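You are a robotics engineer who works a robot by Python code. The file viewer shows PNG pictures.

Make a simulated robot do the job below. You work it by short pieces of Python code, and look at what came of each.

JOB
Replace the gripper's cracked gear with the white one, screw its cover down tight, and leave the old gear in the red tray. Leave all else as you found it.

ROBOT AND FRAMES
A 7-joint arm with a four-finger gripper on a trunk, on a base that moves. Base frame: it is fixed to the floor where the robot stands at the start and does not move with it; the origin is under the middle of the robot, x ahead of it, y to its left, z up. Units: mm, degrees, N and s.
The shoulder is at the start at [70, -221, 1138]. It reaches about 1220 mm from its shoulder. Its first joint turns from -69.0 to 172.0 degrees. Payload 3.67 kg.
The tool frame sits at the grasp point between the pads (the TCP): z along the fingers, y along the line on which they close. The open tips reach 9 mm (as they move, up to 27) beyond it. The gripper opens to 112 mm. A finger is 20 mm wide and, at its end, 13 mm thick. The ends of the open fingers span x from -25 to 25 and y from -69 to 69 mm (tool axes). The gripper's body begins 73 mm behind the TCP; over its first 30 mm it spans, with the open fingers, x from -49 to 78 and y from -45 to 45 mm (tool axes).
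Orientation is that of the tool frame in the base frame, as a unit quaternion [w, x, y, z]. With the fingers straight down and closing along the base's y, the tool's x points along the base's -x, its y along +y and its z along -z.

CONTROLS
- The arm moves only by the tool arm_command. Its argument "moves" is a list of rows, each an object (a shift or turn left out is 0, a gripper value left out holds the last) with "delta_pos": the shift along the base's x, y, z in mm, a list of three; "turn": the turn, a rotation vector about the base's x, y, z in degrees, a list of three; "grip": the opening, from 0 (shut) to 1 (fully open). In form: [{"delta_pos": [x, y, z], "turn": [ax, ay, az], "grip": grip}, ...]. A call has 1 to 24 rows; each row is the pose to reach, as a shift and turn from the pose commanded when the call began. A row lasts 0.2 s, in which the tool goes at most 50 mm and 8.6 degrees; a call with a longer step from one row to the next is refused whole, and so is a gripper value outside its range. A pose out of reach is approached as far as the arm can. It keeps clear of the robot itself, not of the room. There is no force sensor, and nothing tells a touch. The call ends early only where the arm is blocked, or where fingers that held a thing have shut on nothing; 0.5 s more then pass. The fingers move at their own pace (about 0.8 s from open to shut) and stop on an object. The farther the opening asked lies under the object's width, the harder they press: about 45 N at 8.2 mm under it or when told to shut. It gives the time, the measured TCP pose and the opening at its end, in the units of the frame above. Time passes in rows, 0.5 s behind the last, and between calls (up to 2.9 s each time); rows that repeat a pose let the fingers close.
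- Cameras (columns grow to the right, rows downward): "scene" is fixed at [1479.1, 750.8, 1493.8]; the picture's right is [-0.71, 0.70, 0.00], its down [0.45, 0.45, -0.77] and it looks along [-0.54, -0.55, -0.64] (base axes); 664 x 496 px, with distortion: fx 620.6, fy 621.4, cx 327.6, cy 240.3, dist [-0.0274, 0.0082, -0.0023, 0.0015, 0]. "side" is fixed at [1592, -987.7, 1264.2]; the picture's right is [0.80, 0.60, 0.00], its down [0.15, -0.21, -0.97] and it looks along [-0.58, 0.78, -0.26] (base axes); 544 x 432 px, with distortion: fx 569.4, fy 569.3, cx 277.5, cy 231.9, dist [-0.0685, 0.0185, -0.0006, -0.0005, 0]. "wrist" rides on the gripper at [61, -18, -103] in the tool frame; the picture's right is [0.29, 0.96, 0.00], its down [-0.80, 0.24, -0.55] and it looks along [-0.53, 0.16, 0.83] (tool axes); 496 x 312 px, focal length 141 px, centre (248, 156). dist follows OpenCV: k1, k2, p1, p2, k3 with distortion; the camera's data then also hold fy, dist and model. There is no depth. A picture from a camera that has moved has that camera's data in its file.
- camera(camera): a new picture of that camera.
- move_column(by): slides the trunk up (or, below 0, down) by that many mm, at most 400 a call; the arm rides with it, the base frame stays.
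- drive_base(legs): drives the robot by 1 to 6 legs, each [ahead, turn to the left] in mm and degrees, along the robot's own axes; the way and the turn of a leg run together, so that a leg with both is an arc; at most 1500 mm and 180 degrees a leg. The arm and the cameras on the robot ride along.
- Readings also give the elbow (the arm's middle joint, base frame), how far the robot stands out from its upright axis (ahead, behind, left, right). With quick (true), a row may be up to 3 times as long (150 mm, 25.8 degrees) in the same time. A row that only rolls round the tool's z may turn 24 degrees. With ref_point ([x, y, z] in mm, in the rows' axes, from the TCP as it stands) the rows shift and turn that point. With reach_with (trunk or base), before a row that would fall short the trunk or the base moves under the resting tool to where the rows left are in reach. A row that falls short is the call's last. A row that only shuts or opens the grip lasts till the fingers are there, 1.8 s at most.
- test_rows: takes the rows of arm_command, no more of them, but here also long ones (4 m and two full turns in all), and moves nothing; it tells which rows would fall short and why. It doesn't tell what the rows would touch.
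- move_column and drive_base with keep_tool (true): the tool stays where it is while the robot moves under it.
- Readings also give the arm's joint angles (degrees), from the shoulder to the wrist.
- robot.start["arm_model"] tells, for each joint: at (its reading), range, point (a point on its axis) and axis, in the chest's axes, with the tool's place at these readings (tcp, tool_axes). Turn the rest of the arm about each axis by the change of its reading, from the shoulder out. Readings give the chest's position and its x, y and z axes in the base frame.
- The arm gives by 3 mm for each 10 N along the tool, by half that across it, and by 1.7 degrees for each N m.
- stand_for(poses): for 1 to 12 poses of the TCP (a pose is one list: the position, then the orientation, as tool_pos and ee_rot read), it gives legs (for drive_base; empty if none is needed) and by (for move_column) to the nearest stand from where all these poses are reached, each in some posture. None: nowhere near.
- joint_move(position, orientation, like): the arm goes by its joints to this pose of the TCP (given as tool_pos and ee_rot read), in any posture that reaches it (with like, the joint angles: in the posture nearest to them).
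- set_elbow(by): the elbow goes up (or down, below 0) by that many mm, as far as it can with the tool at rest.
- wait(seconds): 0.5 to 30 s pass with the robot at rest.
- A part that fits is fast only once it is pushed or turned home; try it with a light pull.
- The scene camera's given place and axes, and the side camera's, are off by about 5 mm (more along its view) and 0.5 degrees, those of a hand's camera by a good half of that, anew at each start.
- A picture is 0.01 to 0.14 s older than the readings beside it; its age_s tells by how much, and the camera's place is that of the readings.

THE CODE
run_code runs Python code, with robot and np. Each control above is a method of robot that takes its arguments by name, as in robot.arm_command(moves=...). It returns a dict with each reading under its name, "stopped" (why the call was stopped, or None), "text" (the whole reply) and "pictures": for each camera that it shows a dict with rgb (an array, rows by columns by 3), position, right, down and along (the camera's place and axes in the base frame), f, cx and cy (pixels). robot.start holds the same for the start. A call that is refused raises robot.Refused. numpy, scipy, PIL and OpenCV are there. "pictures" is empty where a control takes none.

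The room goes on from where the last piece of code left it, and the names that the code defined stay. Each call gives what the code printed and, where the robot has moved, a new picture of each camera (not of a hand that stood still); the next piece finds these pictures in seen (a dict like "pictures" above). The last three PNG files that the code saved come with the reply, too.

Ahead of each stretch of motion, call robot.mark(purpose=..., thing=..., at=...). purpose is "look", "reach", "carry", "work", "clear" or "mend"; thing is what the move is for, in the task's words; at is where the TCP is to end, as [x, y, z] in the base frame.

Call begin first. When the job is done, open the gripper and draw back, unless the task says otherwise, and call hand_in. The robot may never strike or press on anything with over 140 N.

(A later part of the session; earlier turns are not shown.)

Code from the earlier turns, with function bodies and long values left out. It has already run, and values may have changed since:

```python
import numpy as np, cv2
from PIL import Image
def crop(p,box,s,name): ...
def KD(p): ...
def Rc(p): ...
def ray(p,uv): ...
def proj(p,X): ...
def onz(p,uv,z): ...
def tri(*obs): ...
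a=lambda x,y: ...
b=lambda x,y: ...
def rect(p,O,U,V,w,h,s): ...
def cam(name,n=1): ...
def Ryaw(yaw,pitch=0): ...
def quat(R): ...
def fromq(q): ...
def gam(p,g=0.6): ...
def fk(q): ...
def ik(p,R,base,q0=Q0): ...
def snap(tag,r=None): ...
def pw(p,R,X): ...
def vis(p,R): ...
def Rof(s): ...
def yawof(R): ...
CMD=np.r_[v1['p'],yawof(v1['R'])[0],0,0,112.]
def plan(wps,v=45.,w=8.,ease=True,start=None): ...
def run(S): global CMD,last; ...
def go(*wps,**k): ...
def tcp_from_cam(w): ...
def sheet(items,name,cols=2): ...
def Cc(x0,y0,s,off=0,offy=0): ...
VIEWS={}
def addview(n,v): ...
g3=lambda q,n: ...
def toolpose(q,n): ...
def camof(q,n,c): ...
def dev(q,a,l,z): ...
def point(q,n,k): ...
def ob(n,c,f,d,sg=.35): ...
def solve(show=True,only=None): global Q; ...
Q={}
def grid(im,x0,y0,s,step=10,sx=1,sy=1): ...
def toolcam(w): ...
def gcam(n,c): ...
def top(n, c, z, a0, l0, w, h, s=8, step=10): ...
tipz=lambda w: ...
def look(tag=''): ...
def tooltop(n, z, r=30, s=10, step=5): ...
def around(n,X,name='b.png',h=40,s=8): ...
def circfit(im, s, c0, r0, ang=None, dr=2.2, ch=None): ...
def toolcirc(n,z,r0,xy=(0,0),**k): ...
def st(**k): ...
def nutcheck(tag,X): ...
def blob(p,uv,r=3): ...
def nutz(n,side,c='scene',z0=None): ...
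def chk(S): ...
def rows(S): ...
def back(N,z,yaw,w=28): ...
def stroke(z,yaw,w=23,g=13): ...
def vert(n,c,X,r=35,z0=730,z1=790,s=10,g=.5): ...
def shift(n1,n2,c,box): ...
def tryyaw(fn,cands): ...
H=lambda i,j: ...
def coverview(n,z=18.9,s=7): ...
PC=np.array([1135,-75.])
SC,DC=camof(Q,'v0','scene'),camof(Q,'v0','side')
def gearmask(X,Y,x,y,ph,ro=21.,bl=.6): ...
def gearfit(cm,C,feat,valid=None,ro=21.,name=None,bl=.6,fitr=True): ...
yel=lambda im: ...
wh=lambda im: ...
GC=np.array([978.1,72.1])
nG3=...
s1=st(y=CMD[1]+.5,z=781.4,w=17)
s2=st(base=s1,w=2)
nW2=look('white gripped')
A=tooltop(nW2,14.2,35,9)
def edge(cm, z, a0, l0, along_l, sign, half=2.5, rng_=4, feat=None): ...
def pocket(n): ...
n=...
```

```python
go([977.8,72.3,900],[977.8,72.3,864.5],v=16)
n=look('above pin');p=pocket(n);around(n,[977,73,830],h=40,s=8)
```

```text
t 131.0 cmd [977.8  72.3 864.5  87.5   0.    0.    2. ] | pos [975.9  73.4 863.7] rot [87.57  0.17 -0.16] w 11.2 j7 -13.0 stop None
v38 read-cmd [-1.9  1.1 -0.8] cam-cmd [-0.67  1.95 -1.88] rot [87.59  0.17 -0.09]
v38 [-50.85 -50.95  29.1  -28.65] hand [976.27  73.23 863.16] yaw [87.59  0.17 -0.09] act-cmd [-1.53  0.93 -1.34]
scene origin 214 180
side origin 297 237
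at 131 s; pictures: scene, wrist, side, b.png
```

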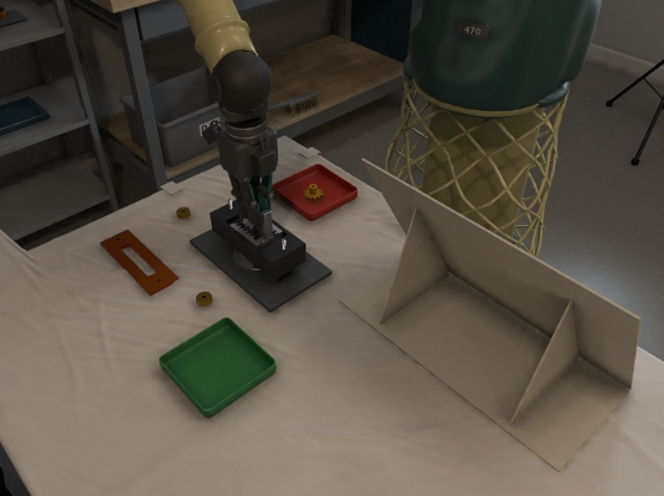

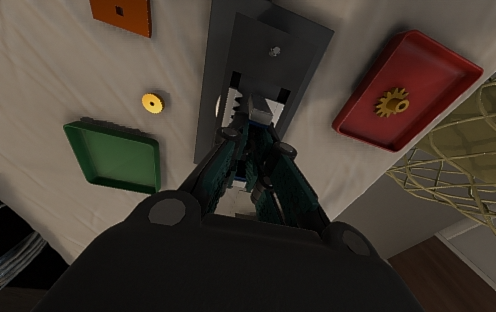

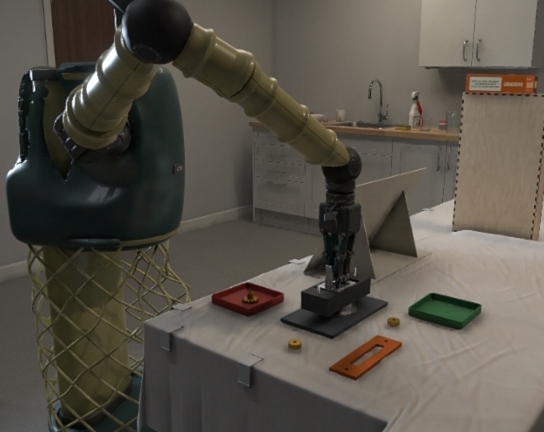

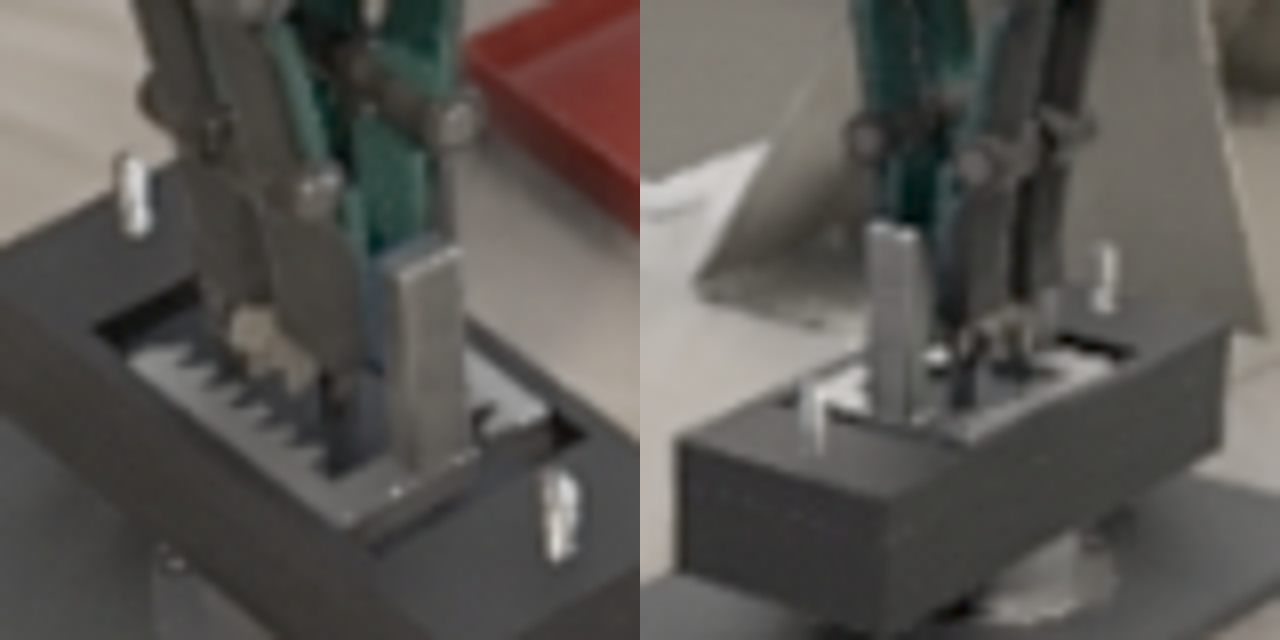

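```python
robot.mark(purpose="work",thing="the white gear",at=[976.5,73.4,842.5])
run([st(x=977.9,z=z) for z in(861,857,853,850,848)])
n=look('into racks');p=pocket(n);around(n,[977,73,830],h=40,s=8)
if p[2]<848.5:
    run([st(z=z) for z in(845,842,840)]);n=look('seated');p=pocket(n);around(n,[977,73,830],h=40,s=8)
    print('vs old gear gripped (px, side):',shift('v30',n,'side',(322,215,360,245)))
```

```text
t 132.5 cmd [977.9  72.3 848.   87.5   0.    0.    2. ] | pos [977.2  74.6 847.2] rot [87.57  0.17 -0.16] w 11.2 j7 -12.7 stop None
v39 read-cmd [-0.7  2.3 -0.8] cam-cmd [-0.5   1.97 -0.95] rot [87.55  0.15 -0.12]
v39 [-50.2  -50.1   29.55 -28.6 ] hand [976.77  73.11 847.12] yaw [87.55  0.15 -0.12] act-cmd [-1.13  0.81 -0.88]
scene origin 214 180
side origin 297 237
t 133.3 cmd [977.9  72.3 840.   87.5   0.    0.    2. ] | pos [976.2  73.7 841.9] rot [87.57  0.08 -0.08] w 11.2 j7 -12.4 stop None
v40 read-cmd [-1.7  1.4  1.9] cam-cmd [0.27 1.04 2.4 ] rot [87.54  0.1  -0.01]
v40 [-50.85 -50.85  29.55 -28.85] hand [976.81  72.88 842.15] yaw [87.54  0.1  -0.01] act-cmd [-1.09  0.58  2.15]
scene origin 214 180
side origin 297 237
vs old gear gripped (px, side): [0.11 0.24]
at 133 s; pictures: scene, wrist, side, b.png
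```

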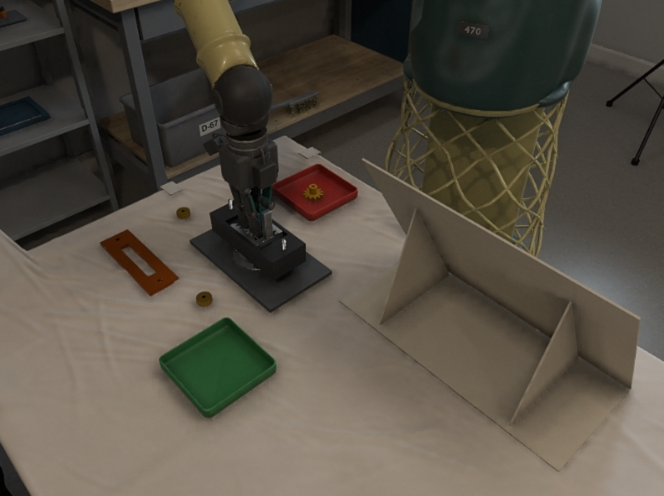

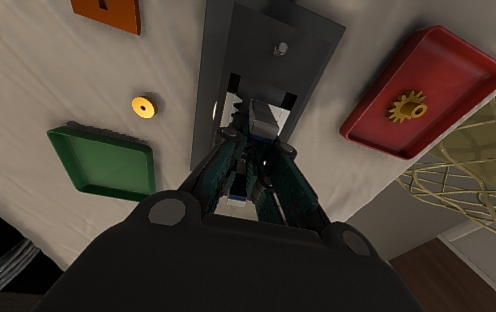

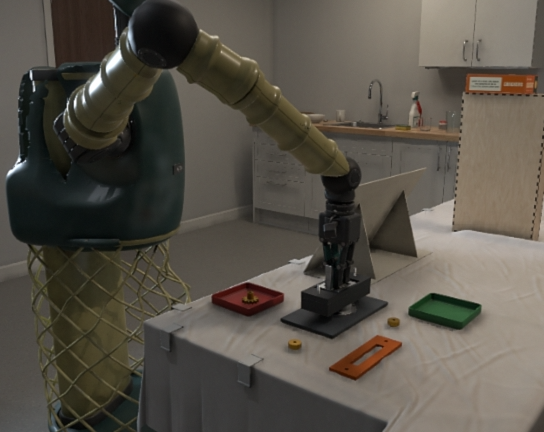

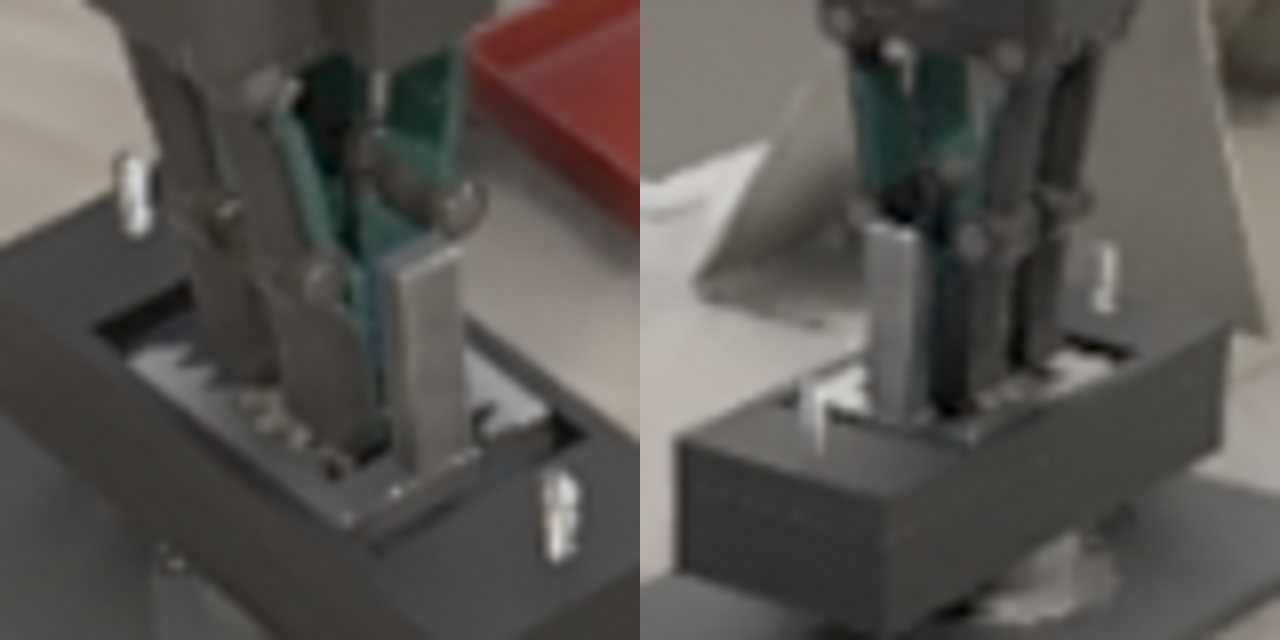

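```python
robot.mark(purpose="clear",thing="the white gear",at=[977,73,903])
s0=st(z=842);s1=st(base=s0,w=32)
run([s0,s1]+plan([st(z=903,w=72)],v=22,start=s1))
n=look('gear in');p=pocket(n)
Image.fromarray(np.vstack([top(n,'wrist',812,-40,-95,190,80,8),top(n,'scene',812,-40,-95,190,80,8)])).save('a.png')
for c,cm in(('scene',SC),('side',DC)): print(c,blob(VIEWS['v28'][c],proj(cm,dev(Q,0,0,828)),2),blob(VIEWS[n][c],proj(cm,dev(Q,0,0,828)),2))
around(n,[977,73,830],h=40,s=8)
```

```text
t 135.3 cmd [977.9  72.3 903.   87.5   0.    0.   72. ] | pos [977.1  73.5 903.2] rot [87.57  0.16  0.17] w 72.2 j7 -14.3 stop None
v41 read-cmd [-0.8  1.2  0.2] cam-cmd [-0.77  1.08 -0.38] rot [87.56  0.08  0.18]
v41 [-50.75 -50.65  29.   -28.85] hand [977.01  72.64 902.91] yaw [87.56  0.08  0.18] act-cmd [-0.89  0.34 -0.09]
scene [255.01 220.43] [254.11 220.54]
side [336.17 279.94] [335.78 280.25]
scene origin 214 180
side origin 297 237
at 135 s; pictures: scene, wrist, side, a.png, b.png
```

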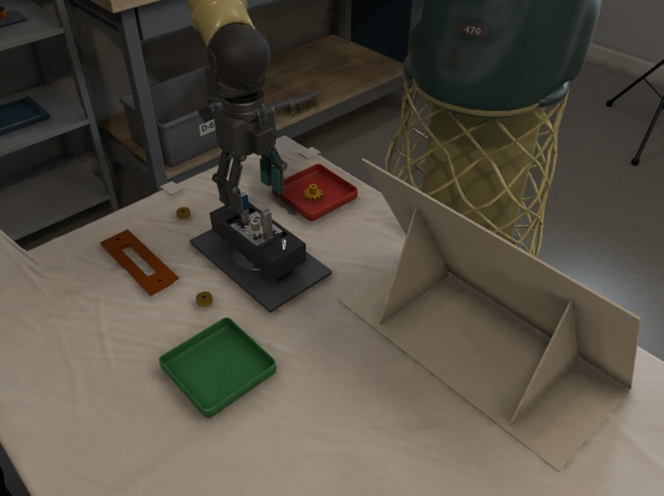

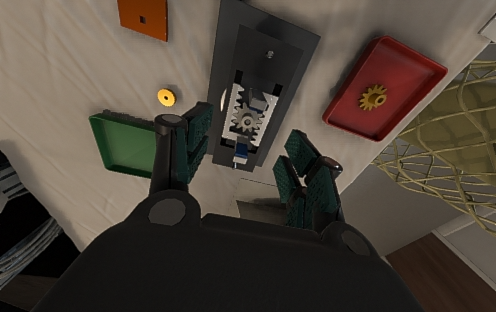

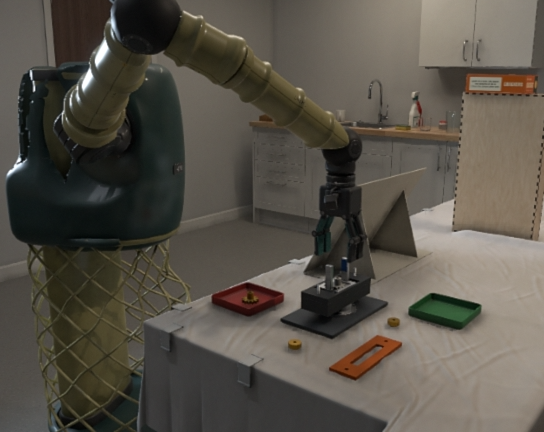

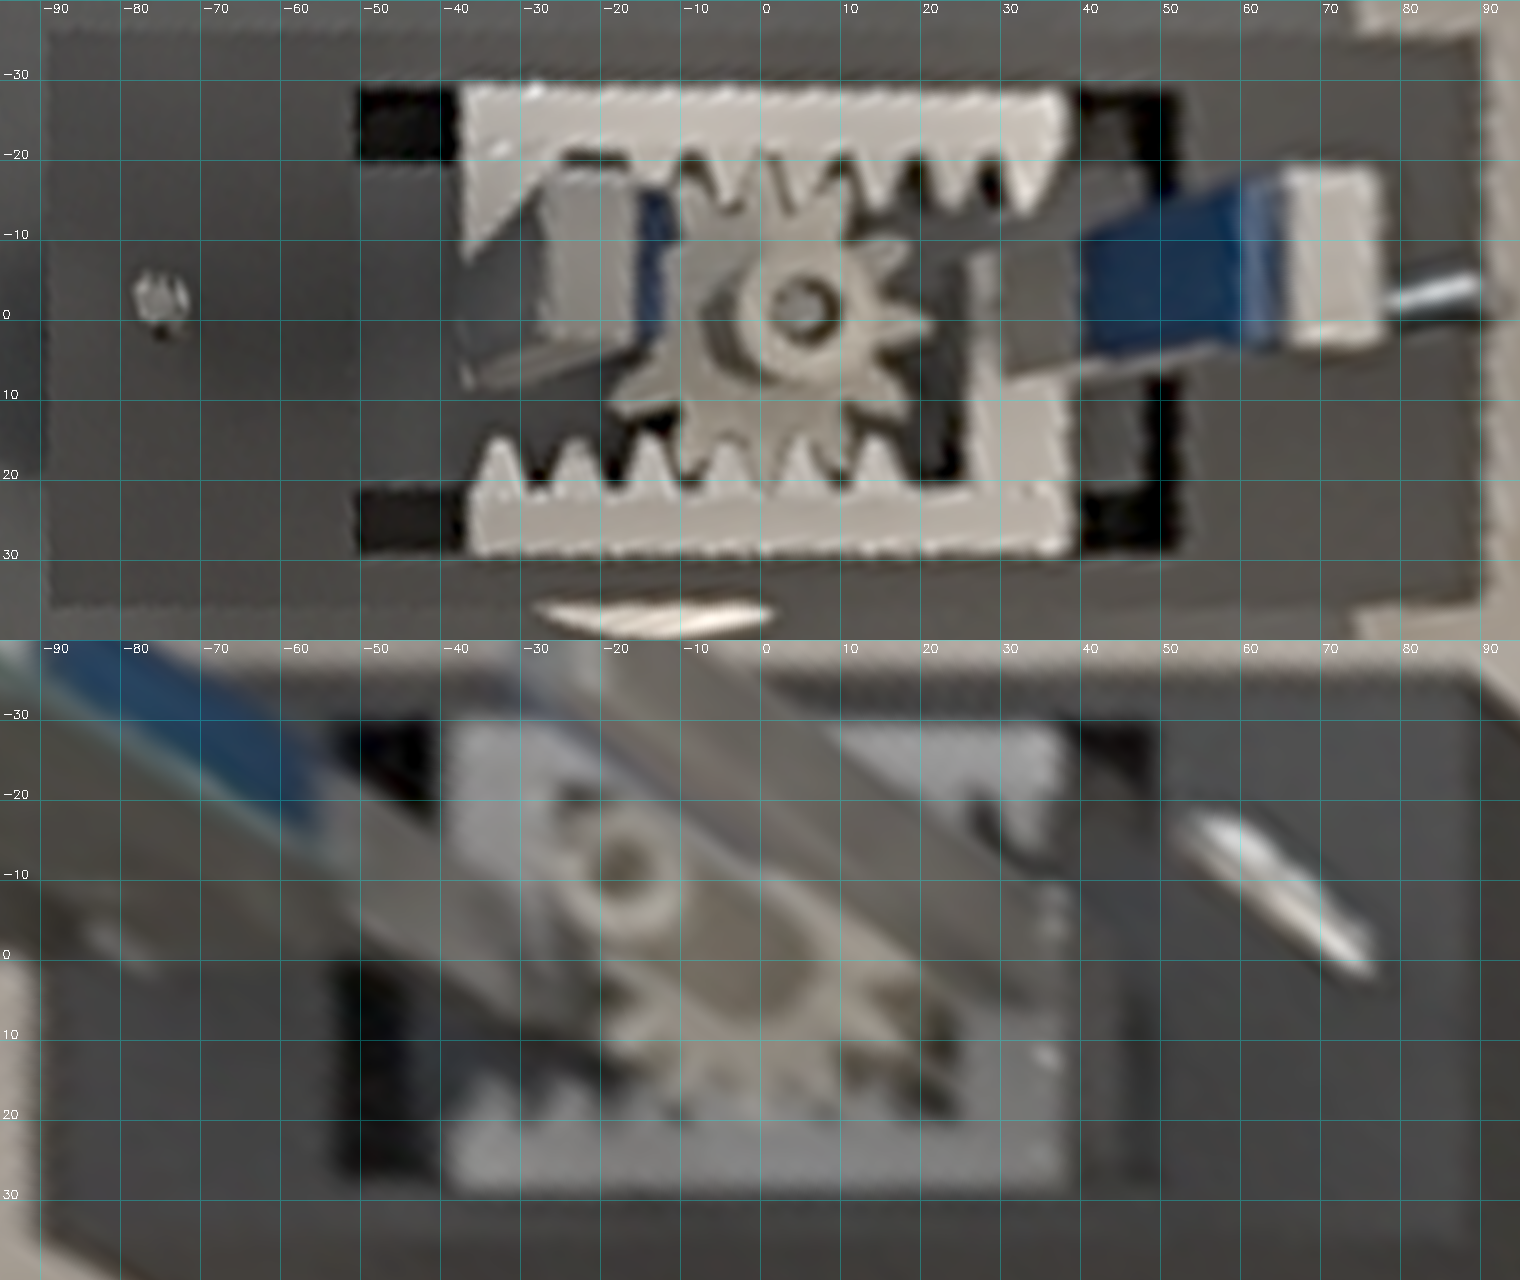

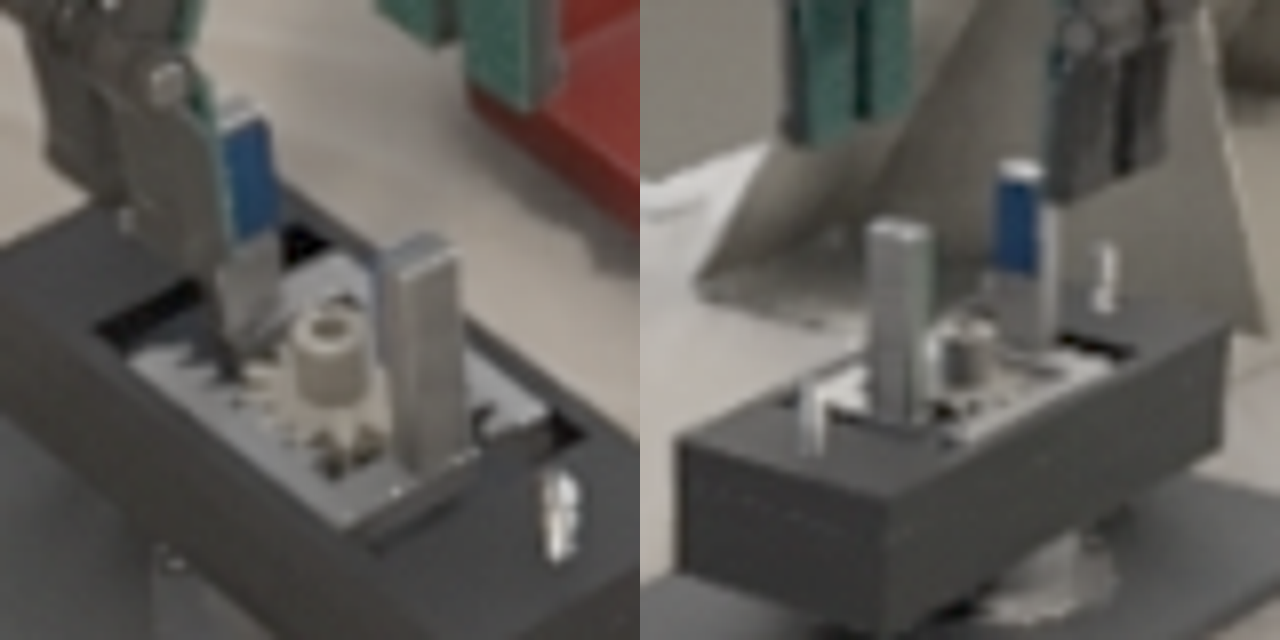

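```python
robot.mark(purpose="reach",thing="the gripper's cover",at=[1135,-74,765.5])
S=plan([st(x=1065,y=-10,z=903),st(x=PC[0]-4,y=PC[1]+4,z=840),st(x=PC[0],y=PC[1],z=778)],v=35)
S+=[st(base=S[-1],z=770),st(base=S[-1],z=765.3)]
assert chk(S);run(S);n=look('at cover 2')
from scipy.ndimage import gaussian_filter1d as gf
def tedge(cm,z,x0,y0,along_x,sign,half=4,rng_=5):
    t=np.arange(-rng_,rng_,.05);T,Uu=np.meshgrid(t,np.arange(-half,half+.01,.25));X,Y=(x0+T,y0+Uu) if along_x else (x0+Uu,y0+T)
    uv=proj(cm,np.c_[X.ravel(),Y.ravel(),np.full(X.size,z)]).reshape(X.shape+(2,)).astype(np.float32)
    im=cv2.remap(cm['rgb'].astype(np.float32),uv[...,0],uv[...,1],cv2.INTER_CUBIC);pr=(im[...,0]-im[...,2]).mean(0)
    return t[(sign*gf(pr,12,order=1,mode='nearest')).argmax()]+(x0 if along_x else y0)
def coverin(n,z=19):
    cm=toolcam(VIEWS[n]['wrist']);f=lambda *a,**k:tedge(cm,z,*a,**k)
    e=np.array([f(89,0,1,-1,half=15),f(-90,-18,1,1,half=6),f(75,29,0,-1,half=8),f(75,-29,0,1,half=8),f(-78,29,0,-1,half=6),f(-78,-29,0,1,half=6)])
    print(n,e,'near y %.2f far y %.2f len %.2f'%((e[2]+e[3])/2,(e[4]+e[5])/2,e[0]-e[1]));return e
for k in('v24','v25','v26',n): e=coverin(k)
Image.fromarray(coverview(n)).save('a.png')
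```

```text
t 138.2 cmd [1135.   -75.   765.3   87.5    0.     0.    72. ] | pos [1134.1  -74.5  765.9] rot [87.57  0.16  0.17] w 72.2 j7 -38.3 stop None
v42 read-cmd [-0.9  0.5  0.6] cam-cmd [-0.08  1.23  1.8 ] rot [87.62  0.12  0.21]
v24 [ 89.05 -89.8   29.35 -29.35  27.9  -28.5 ] near y -0.00 far y -0.30 len 178.85
v25 [ 88.75 -89.9   28.55 -28.85  30.25 -28.55] near y -0.15 far y 0.85 len 178.65
v26 [ 88.8  -89.8   28.55 -28.75  28.25 -28.65] near y -0.10 far y -0.20 len 178.60
v42 [ 88.35 -89.95  28.   -29.45  27.35 -29.25] near y -0.73 far y -0.95 len 178.30
at 138 s; pictures: scene, wrist, side, a.png
```

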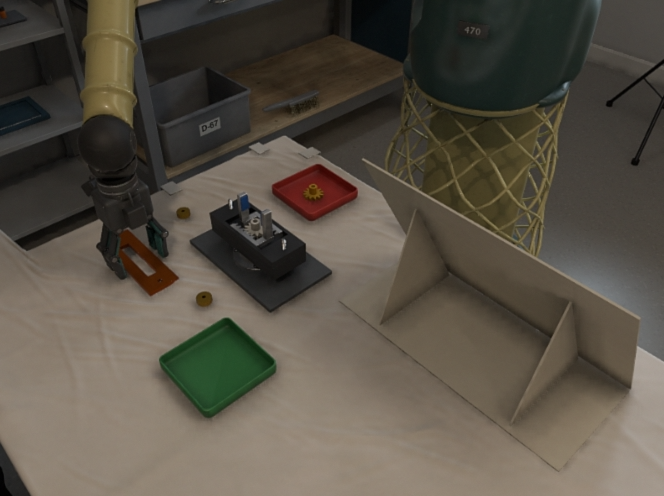

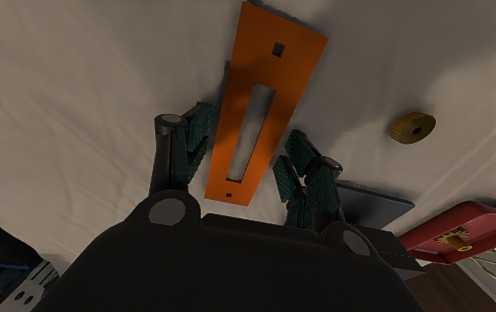

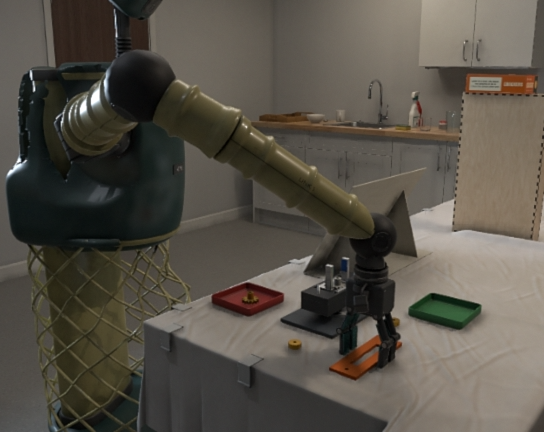

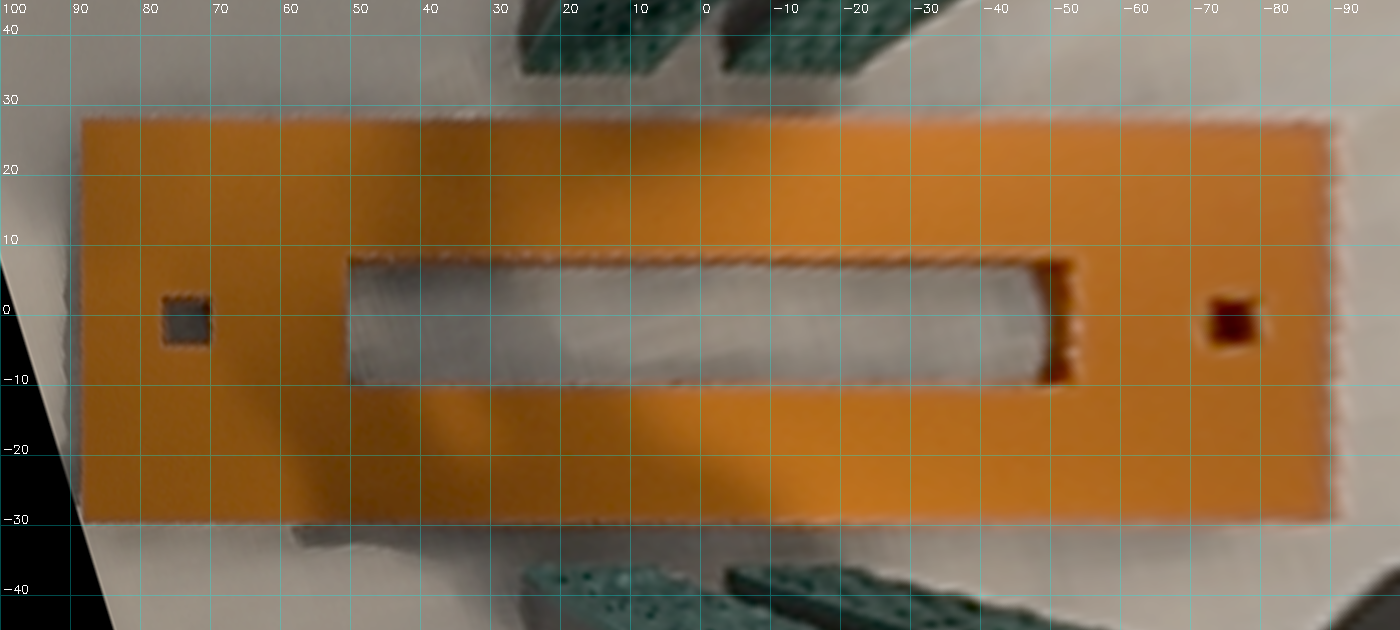

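```python
robot.mark(purpose="carry",thing="the gripper's cover",at=[976.6,73,839.5])
s1=st(x=CMD[0]+.5,z=765,w=66);s2=st(base=s1,w=46)
run([s1,s2]);assert 55<last['grip_width']<60
S=[st(z=772)]
S+=plan([st(x=1130,y=-70,z=850),st(x=1070,y=-15,z=912),st(x=985,y=65,z=912),st(x=978.3,y=72.2,z=898)],v=34,start=S[-1])
assert chk(S);run(S);n=nC3=look('cover over');addview(n,VIEWS[n]);coverin(n)
zj=VIEWS[n]['pm'][2]-Q['zj']
Image.fromarray(np.vstack([coverview(n),coverview(n,zj)])).save('a.png');around(n,[977,73,850],h=56,s=6)
```

```text
t 139.1 cmd [1135.5  -75.   765.    87.5    0.     0.    46. ] | pos [1134.5  -74.   766.4] rot [87.73  0.16  0.17] w 57.8 j7 -38.4 stop None
t 142.0 cmd [978.3  72.2 898.   87.5   0.    0.   46. ] | pos [978.2  71.8 897.1] rot [87.57  0.32  0.17] w 57.8 j7 -14.4 stop None
v43 read-cmd [-0.1 -0.4 -0.9] cam-cmd [ 1.09  0.67 -0.95] rot [87.62  0.19  0.19]
v43 [ 89.1  -89.05  28.5  -29.    27.95 -28.45] near y -0.25 far y -0.25 len 178.15
scene origin 197 154
side origin 282 212
at 142 s; pictures: scene, wrist, side, a.png, b.png
```

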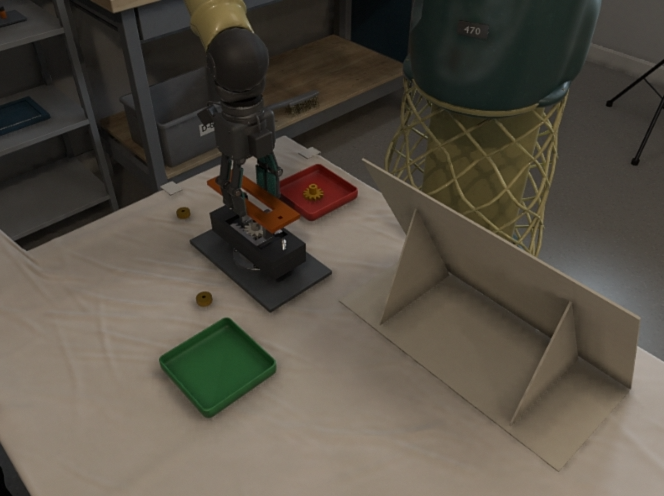

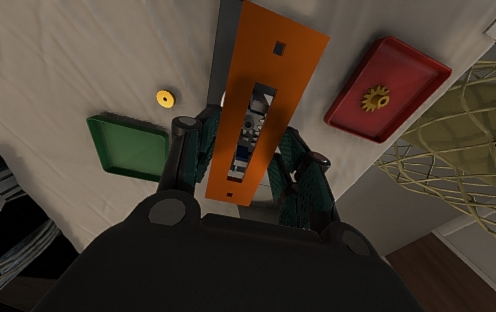

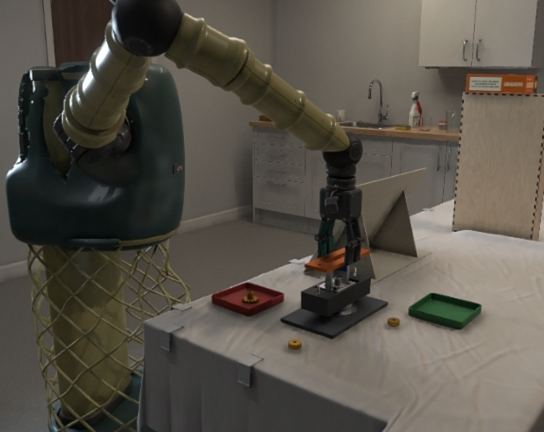

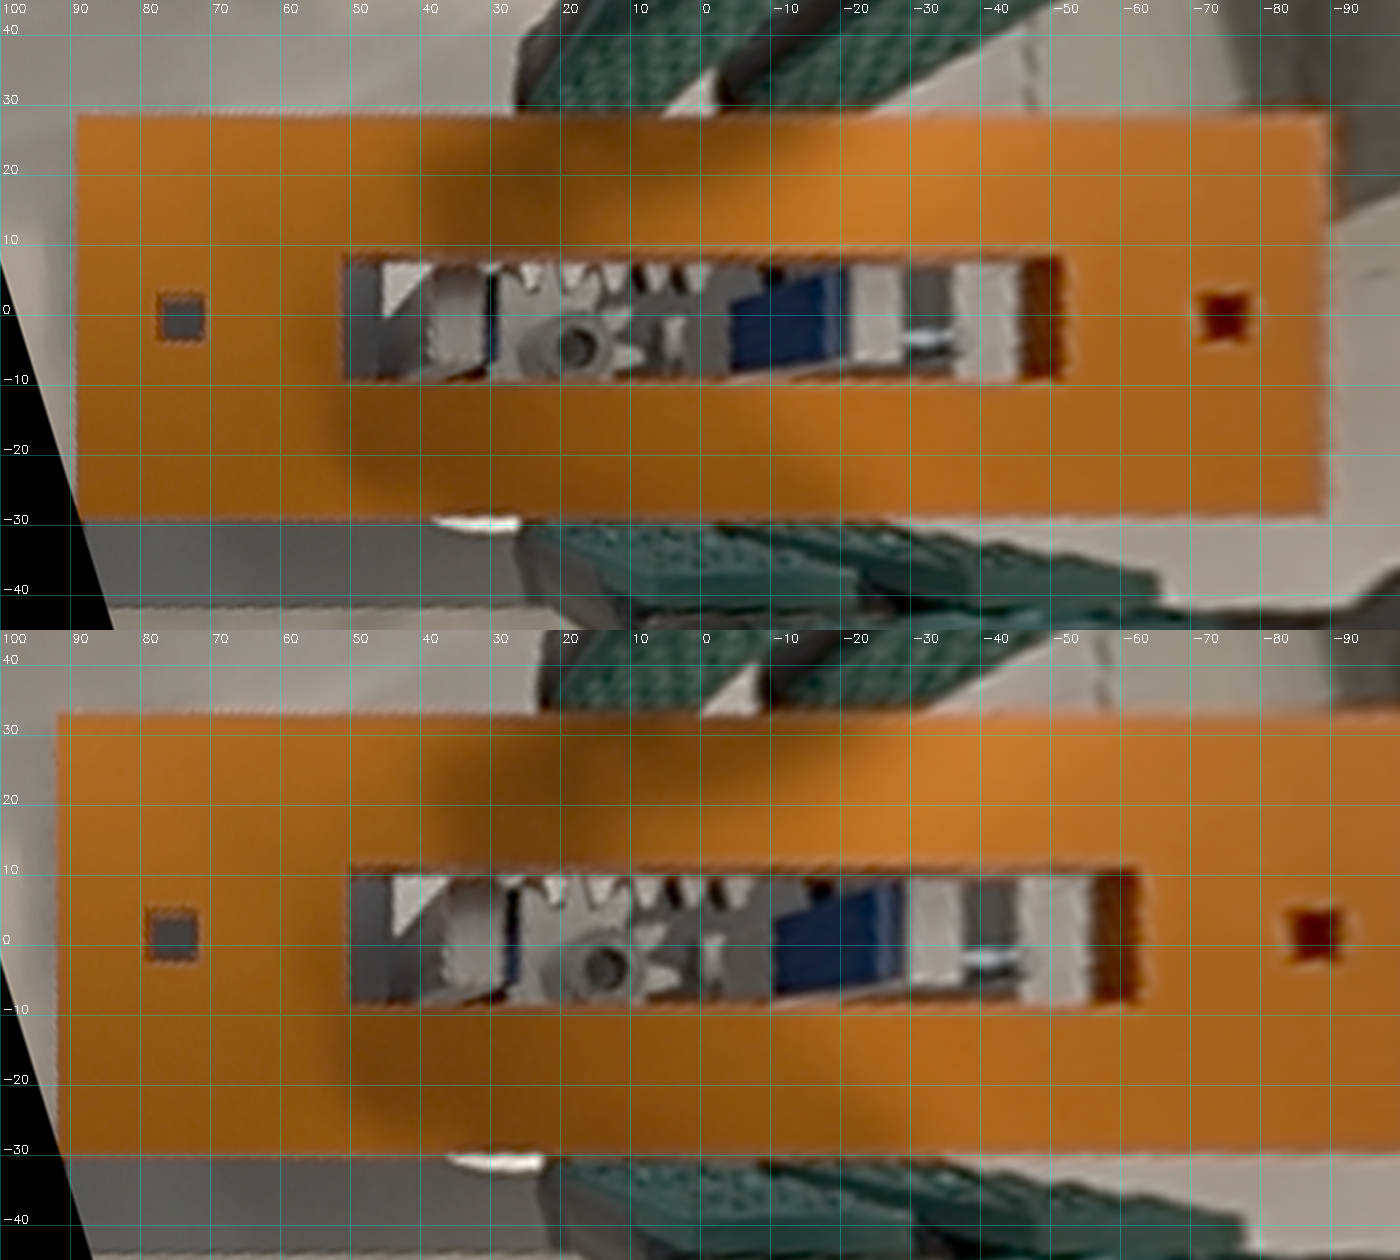

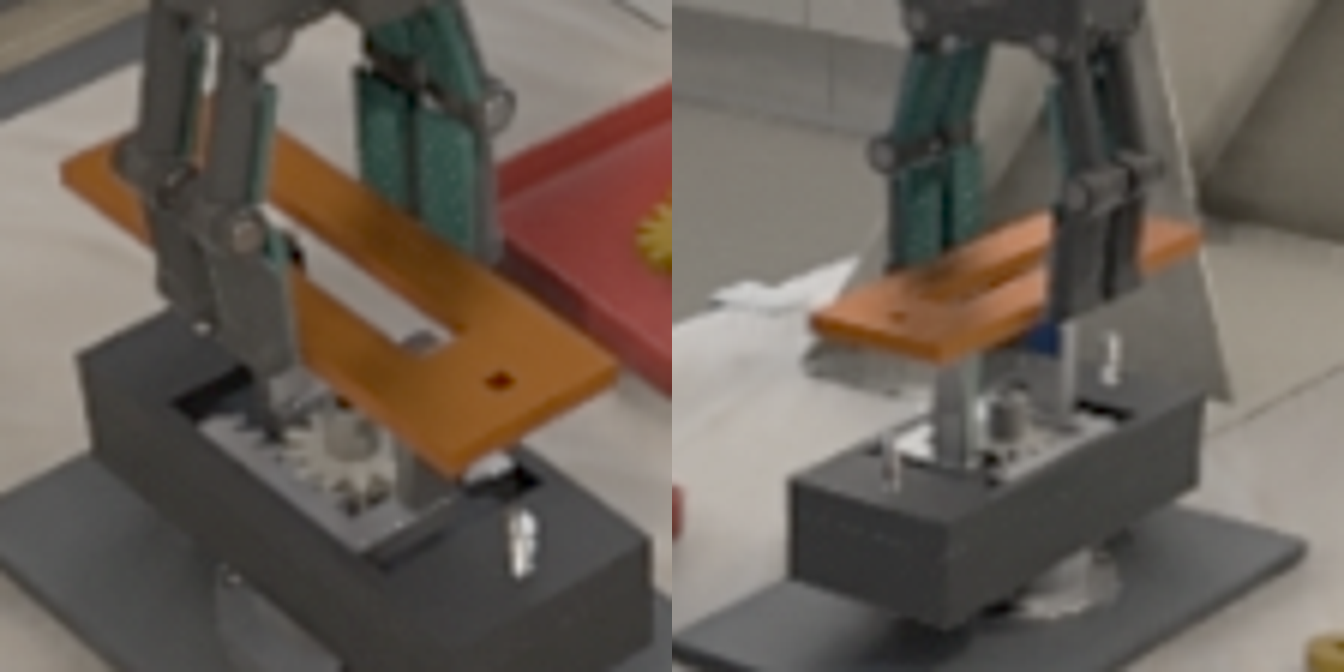

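```python
def lmk(n):
    cm=gcam(n,'wrist');C=np.array([Q['nbx'],Q['nby'],Q['npz']]);im=rect(cm,C+[-25,-25,0],[1,0,0],[0,1,0],50,50,8);c,r,e=circfit(im,8,(25,25),3.1,dr=2.5,ch=(-1,-1,0));a=C[:2]+c-25
    C=np.array([775,8,751.]);hp=onz(cm,proj(cm,C+[0,0,16]),751)-C
    b=gearfit(cm,C,lambda im:im[...,1]-im[...,2],lambda X,Y,im:(np.hypot(X-hp[0],Y-hp[1])>10)&(np.hypot(X-hp[0]/2,Y-hp[1]/2)>10),bl=.9,fitr=False,ro=21.4)
    return np.r_[a,b[:2]]
run([st(x=976.4,y=72.5,z=896)]);n=look('cover over 2');addview(n,VIEWS[n])
for k in('v41','v37','v38','v40',nC3,n):
    L=lmk(k);print(k,L,'hand minus mean landmark',toolpose(Q,k)[0][:2]-(.6*L[:2]+.4*L[2:]))
zj=VIEWS[n]['pm'][2]-Q['zj']
Image.fromarray(grid(rect(toolcam(VIEWS[n]['wrist']),[55,20,zj],[-1,0,0],[0,-1,0],110,40,13),55,20,13,4,-1,-1)).save('a.png')
```

```text
t 142.4 cmd [976.4  72.5 896.   87.5   0.    0.   46. ] | pos [977.6  73.4 896.7] rot [87.57  0.32  0.17] w 57.8 j7 -14.2 stop None
v44 read-cmd [1.2 0.9 0.7] cam-cmd [ 1.44  1.54 -0.7 ] rot [87.55  0.25  0.2 ]
v41 [1110.85   93.72  780.09    7.62] hand minus mean landmark [-1.43 14.16]
v37 [1111.16   93.53  780.32    6.64] hand minus mean landmark [-1.46 15.48]
v38 [1110.55   93.67  781.17    7.05] hand minus mean landmark [-2.28 14.8 ]
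v40 [1110.97   93.7   780.09    7.36] hand minus mean landmark [-1.44 14.35]
v43 [1111.16   93.03  780.75    6.74] hand minus mean landmark [-0.2  13.82]
v44 [1111.08   94.1   779.73    8.22] hand minus mean landmark [-0.82 13.97]
at 142 s; pictures: scene, wrist, side, a.png
```

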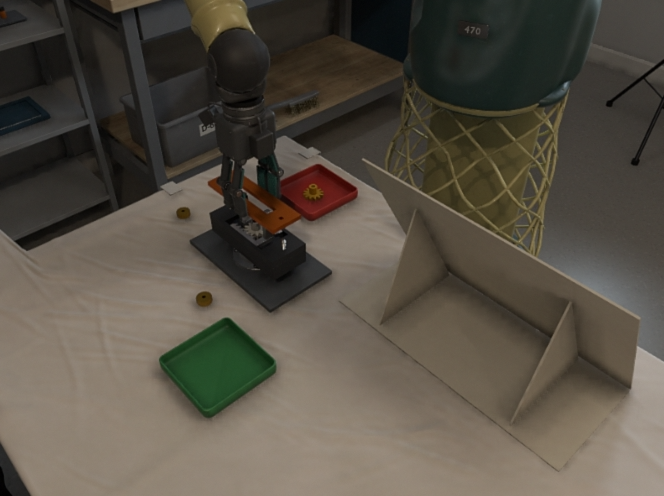

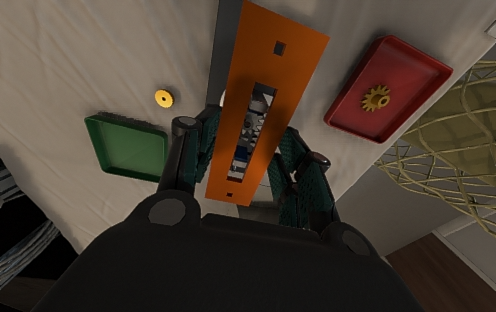

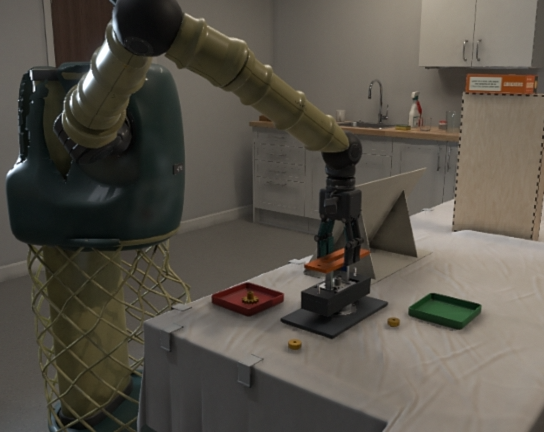

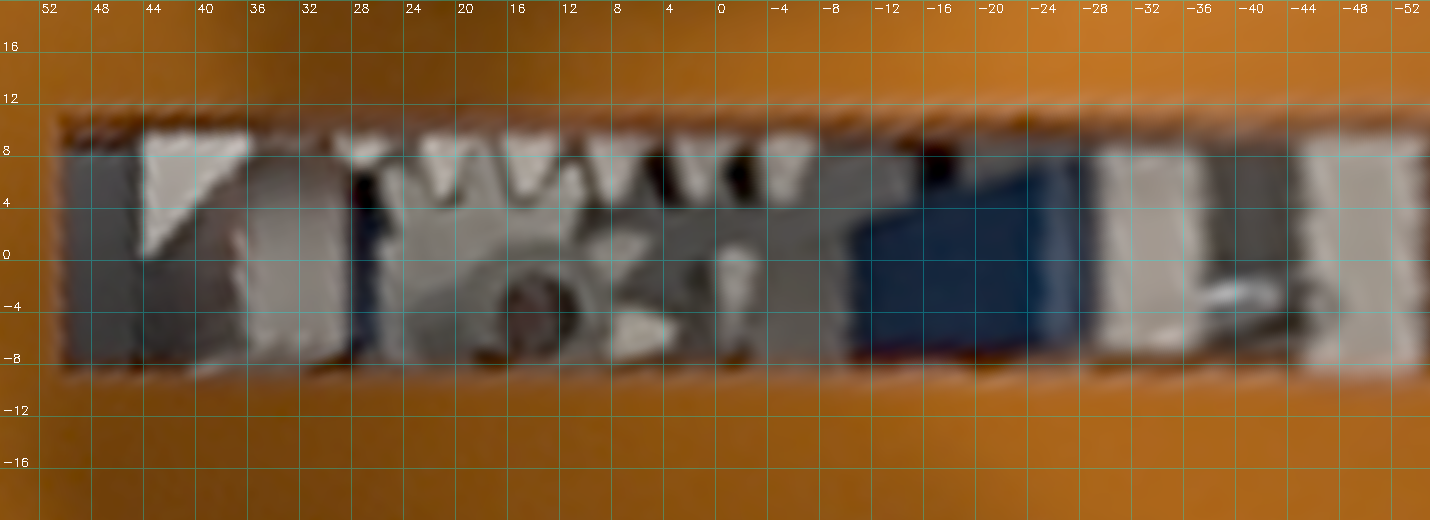

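```python
def hand(n):
    L=lmk(n);p=toolpose(Q,n)[0].copy();p[:2]+=np.array([978.47,58.46])-(.6*L[:2]+.4*L[2:]);print(n,'hand',p,'act-cmd',p-VIEWS[n]['cmd'][:3],L);return p
run([st(x=975.3,y=73.0,z=895),st(x=975.3,y=73.0,z=892),st(x=975.3,y=73.0,z=888)]);n=look('cover on jaws');p=hand(n)
if p[2]<889.5 and abs(p[0]-976.55)<.8:
    go([None,None,863.5],v=8);n=look('cover over studs');p=hand(n)
coverin(n);Image.fromarray(np.vstack([coverview(n),coverview(n,p[2]-834.5)])).save('a.png');around(n,[977,73,830],h=56,s=6)
```

```text
t 143.5 cmd [975.3  73.  888.   87.5   0.    0.   46. ] | pos [975.1  74.  886.2] rot [87.57  0.32  0.17] w 57.8 j7 -13.7 stop None
v45 read-cmd [-0.2  1.  -1.8] cam-cmd [ 0.17  0.18 -0.19] rot [87.59  0.27  0.25]
v45 hand [975.86  73.64 887.01] act-cmd [ 0.56  0.64 -0.99] [1110.08   92.73  779.62    6.95]
t 145.0 cmd [975.3  73.  863.5  87.5   0.    0.   46. ] | pos [973.7  72.6 863.7] rot [87.73  0.16  0.33] w 57.8 j7 -12.9 stop None
v46 read-cmd [-1.6 -0.4  0.2] cam-cmd [ 0.09  0.49 -0.94] rot [87.7   0.1   0.28]
v46 hand [974.35  73.09 863.13] act-cmd [-0.95  0.09 -0.37] [1111.09   93.2   780.03    6.24]
v46 [ 89.35 -89.    28.75 -29.3   28.15 -28.45] near y -0.28 far y -0.15 len 178.35
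scene origin 198 164
side origin 281 221
at 145 s; pictures: scene, wrist, side, a.png, b.png
```

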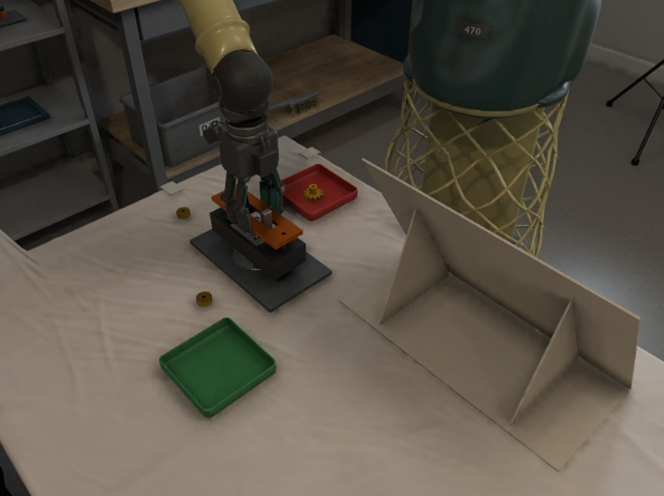

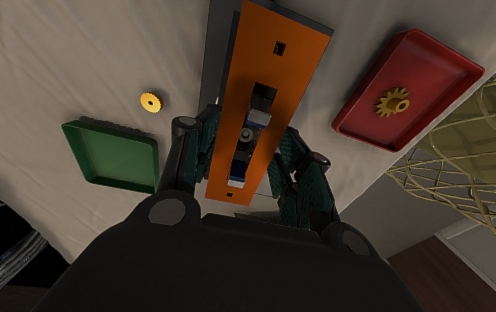

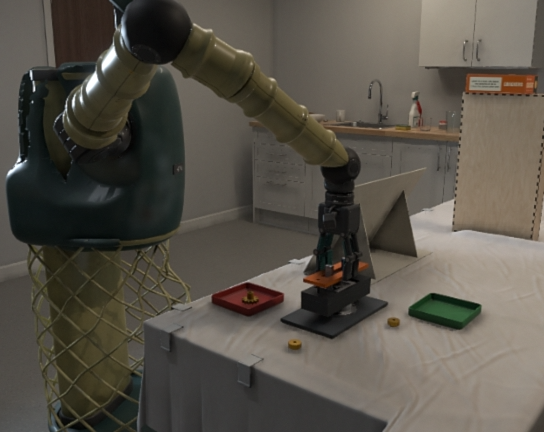

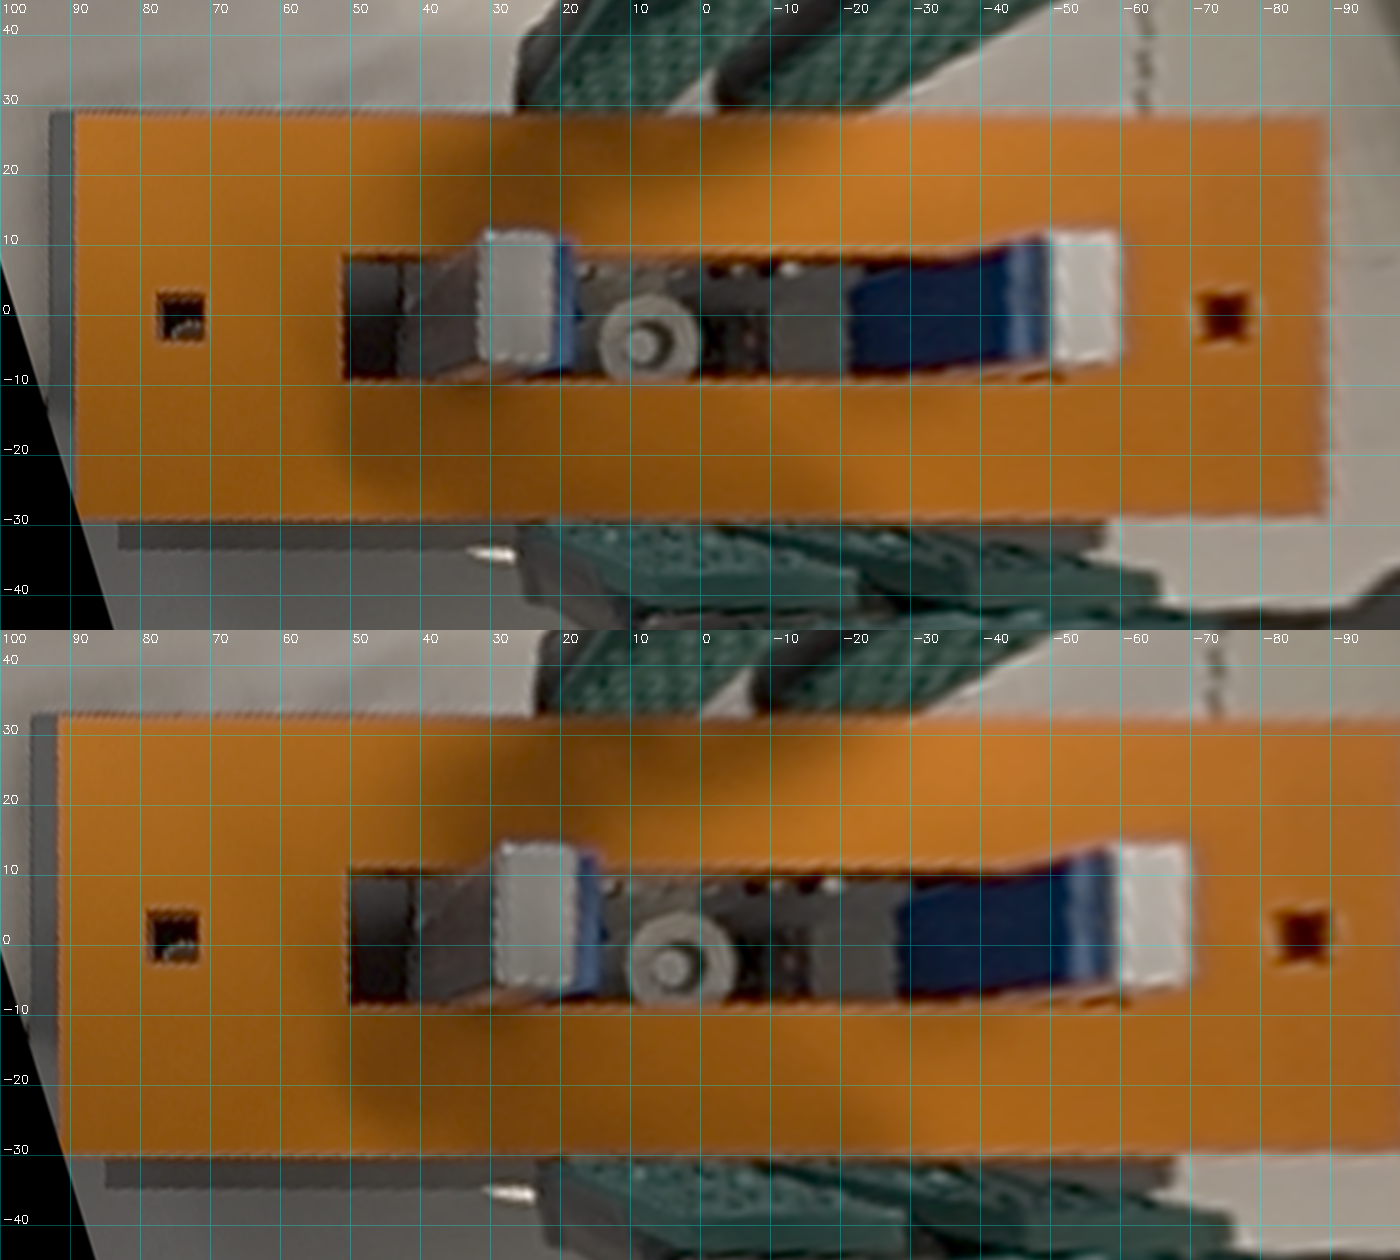

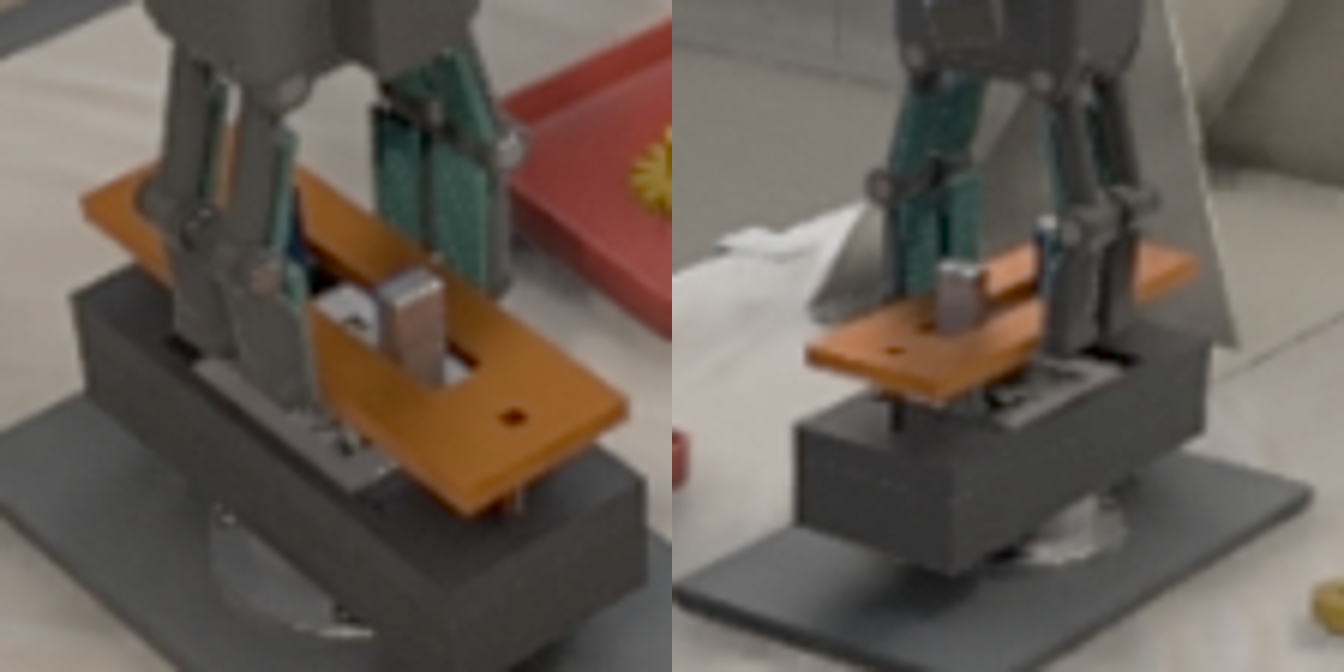

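```python
run([st(x=977.2,y=73.0,z=862)]);n=look('cover over studs 2');p=hand(n)
Image.fromarray(np.hstack([grid(rect(toolcam(VIEWS[k]['wrist']),[86,12,z],[-1,0,0],[0,-1,0],24,24,20),86,12,20,2,-1,-1) for k,z in((n,19.3),(n,p[2]-834.5),('v24',5.3))])).save('a.png')
```

```text
t 145.6 cmd [977.2  73.  862.   87.5   0.    0.   46. ] | pos [976.5  74.3 862.9] rot [87.57  0.24  0.09] w 57.8 j7 -13.0 stop None
v47 read-cmd [-0.7  1.3  0.9] cam-cmd [0.65 0.54 0.3 ] rot [87.64  0.15  0.17]
v47 hand [976.58  73.57 862.6 ] act-cmd [-0.62  0.57  0.6 ] [1111.85   93.64  779.88    6.57]
at 146 s; pictures: scene, wrist, side, a.png
```

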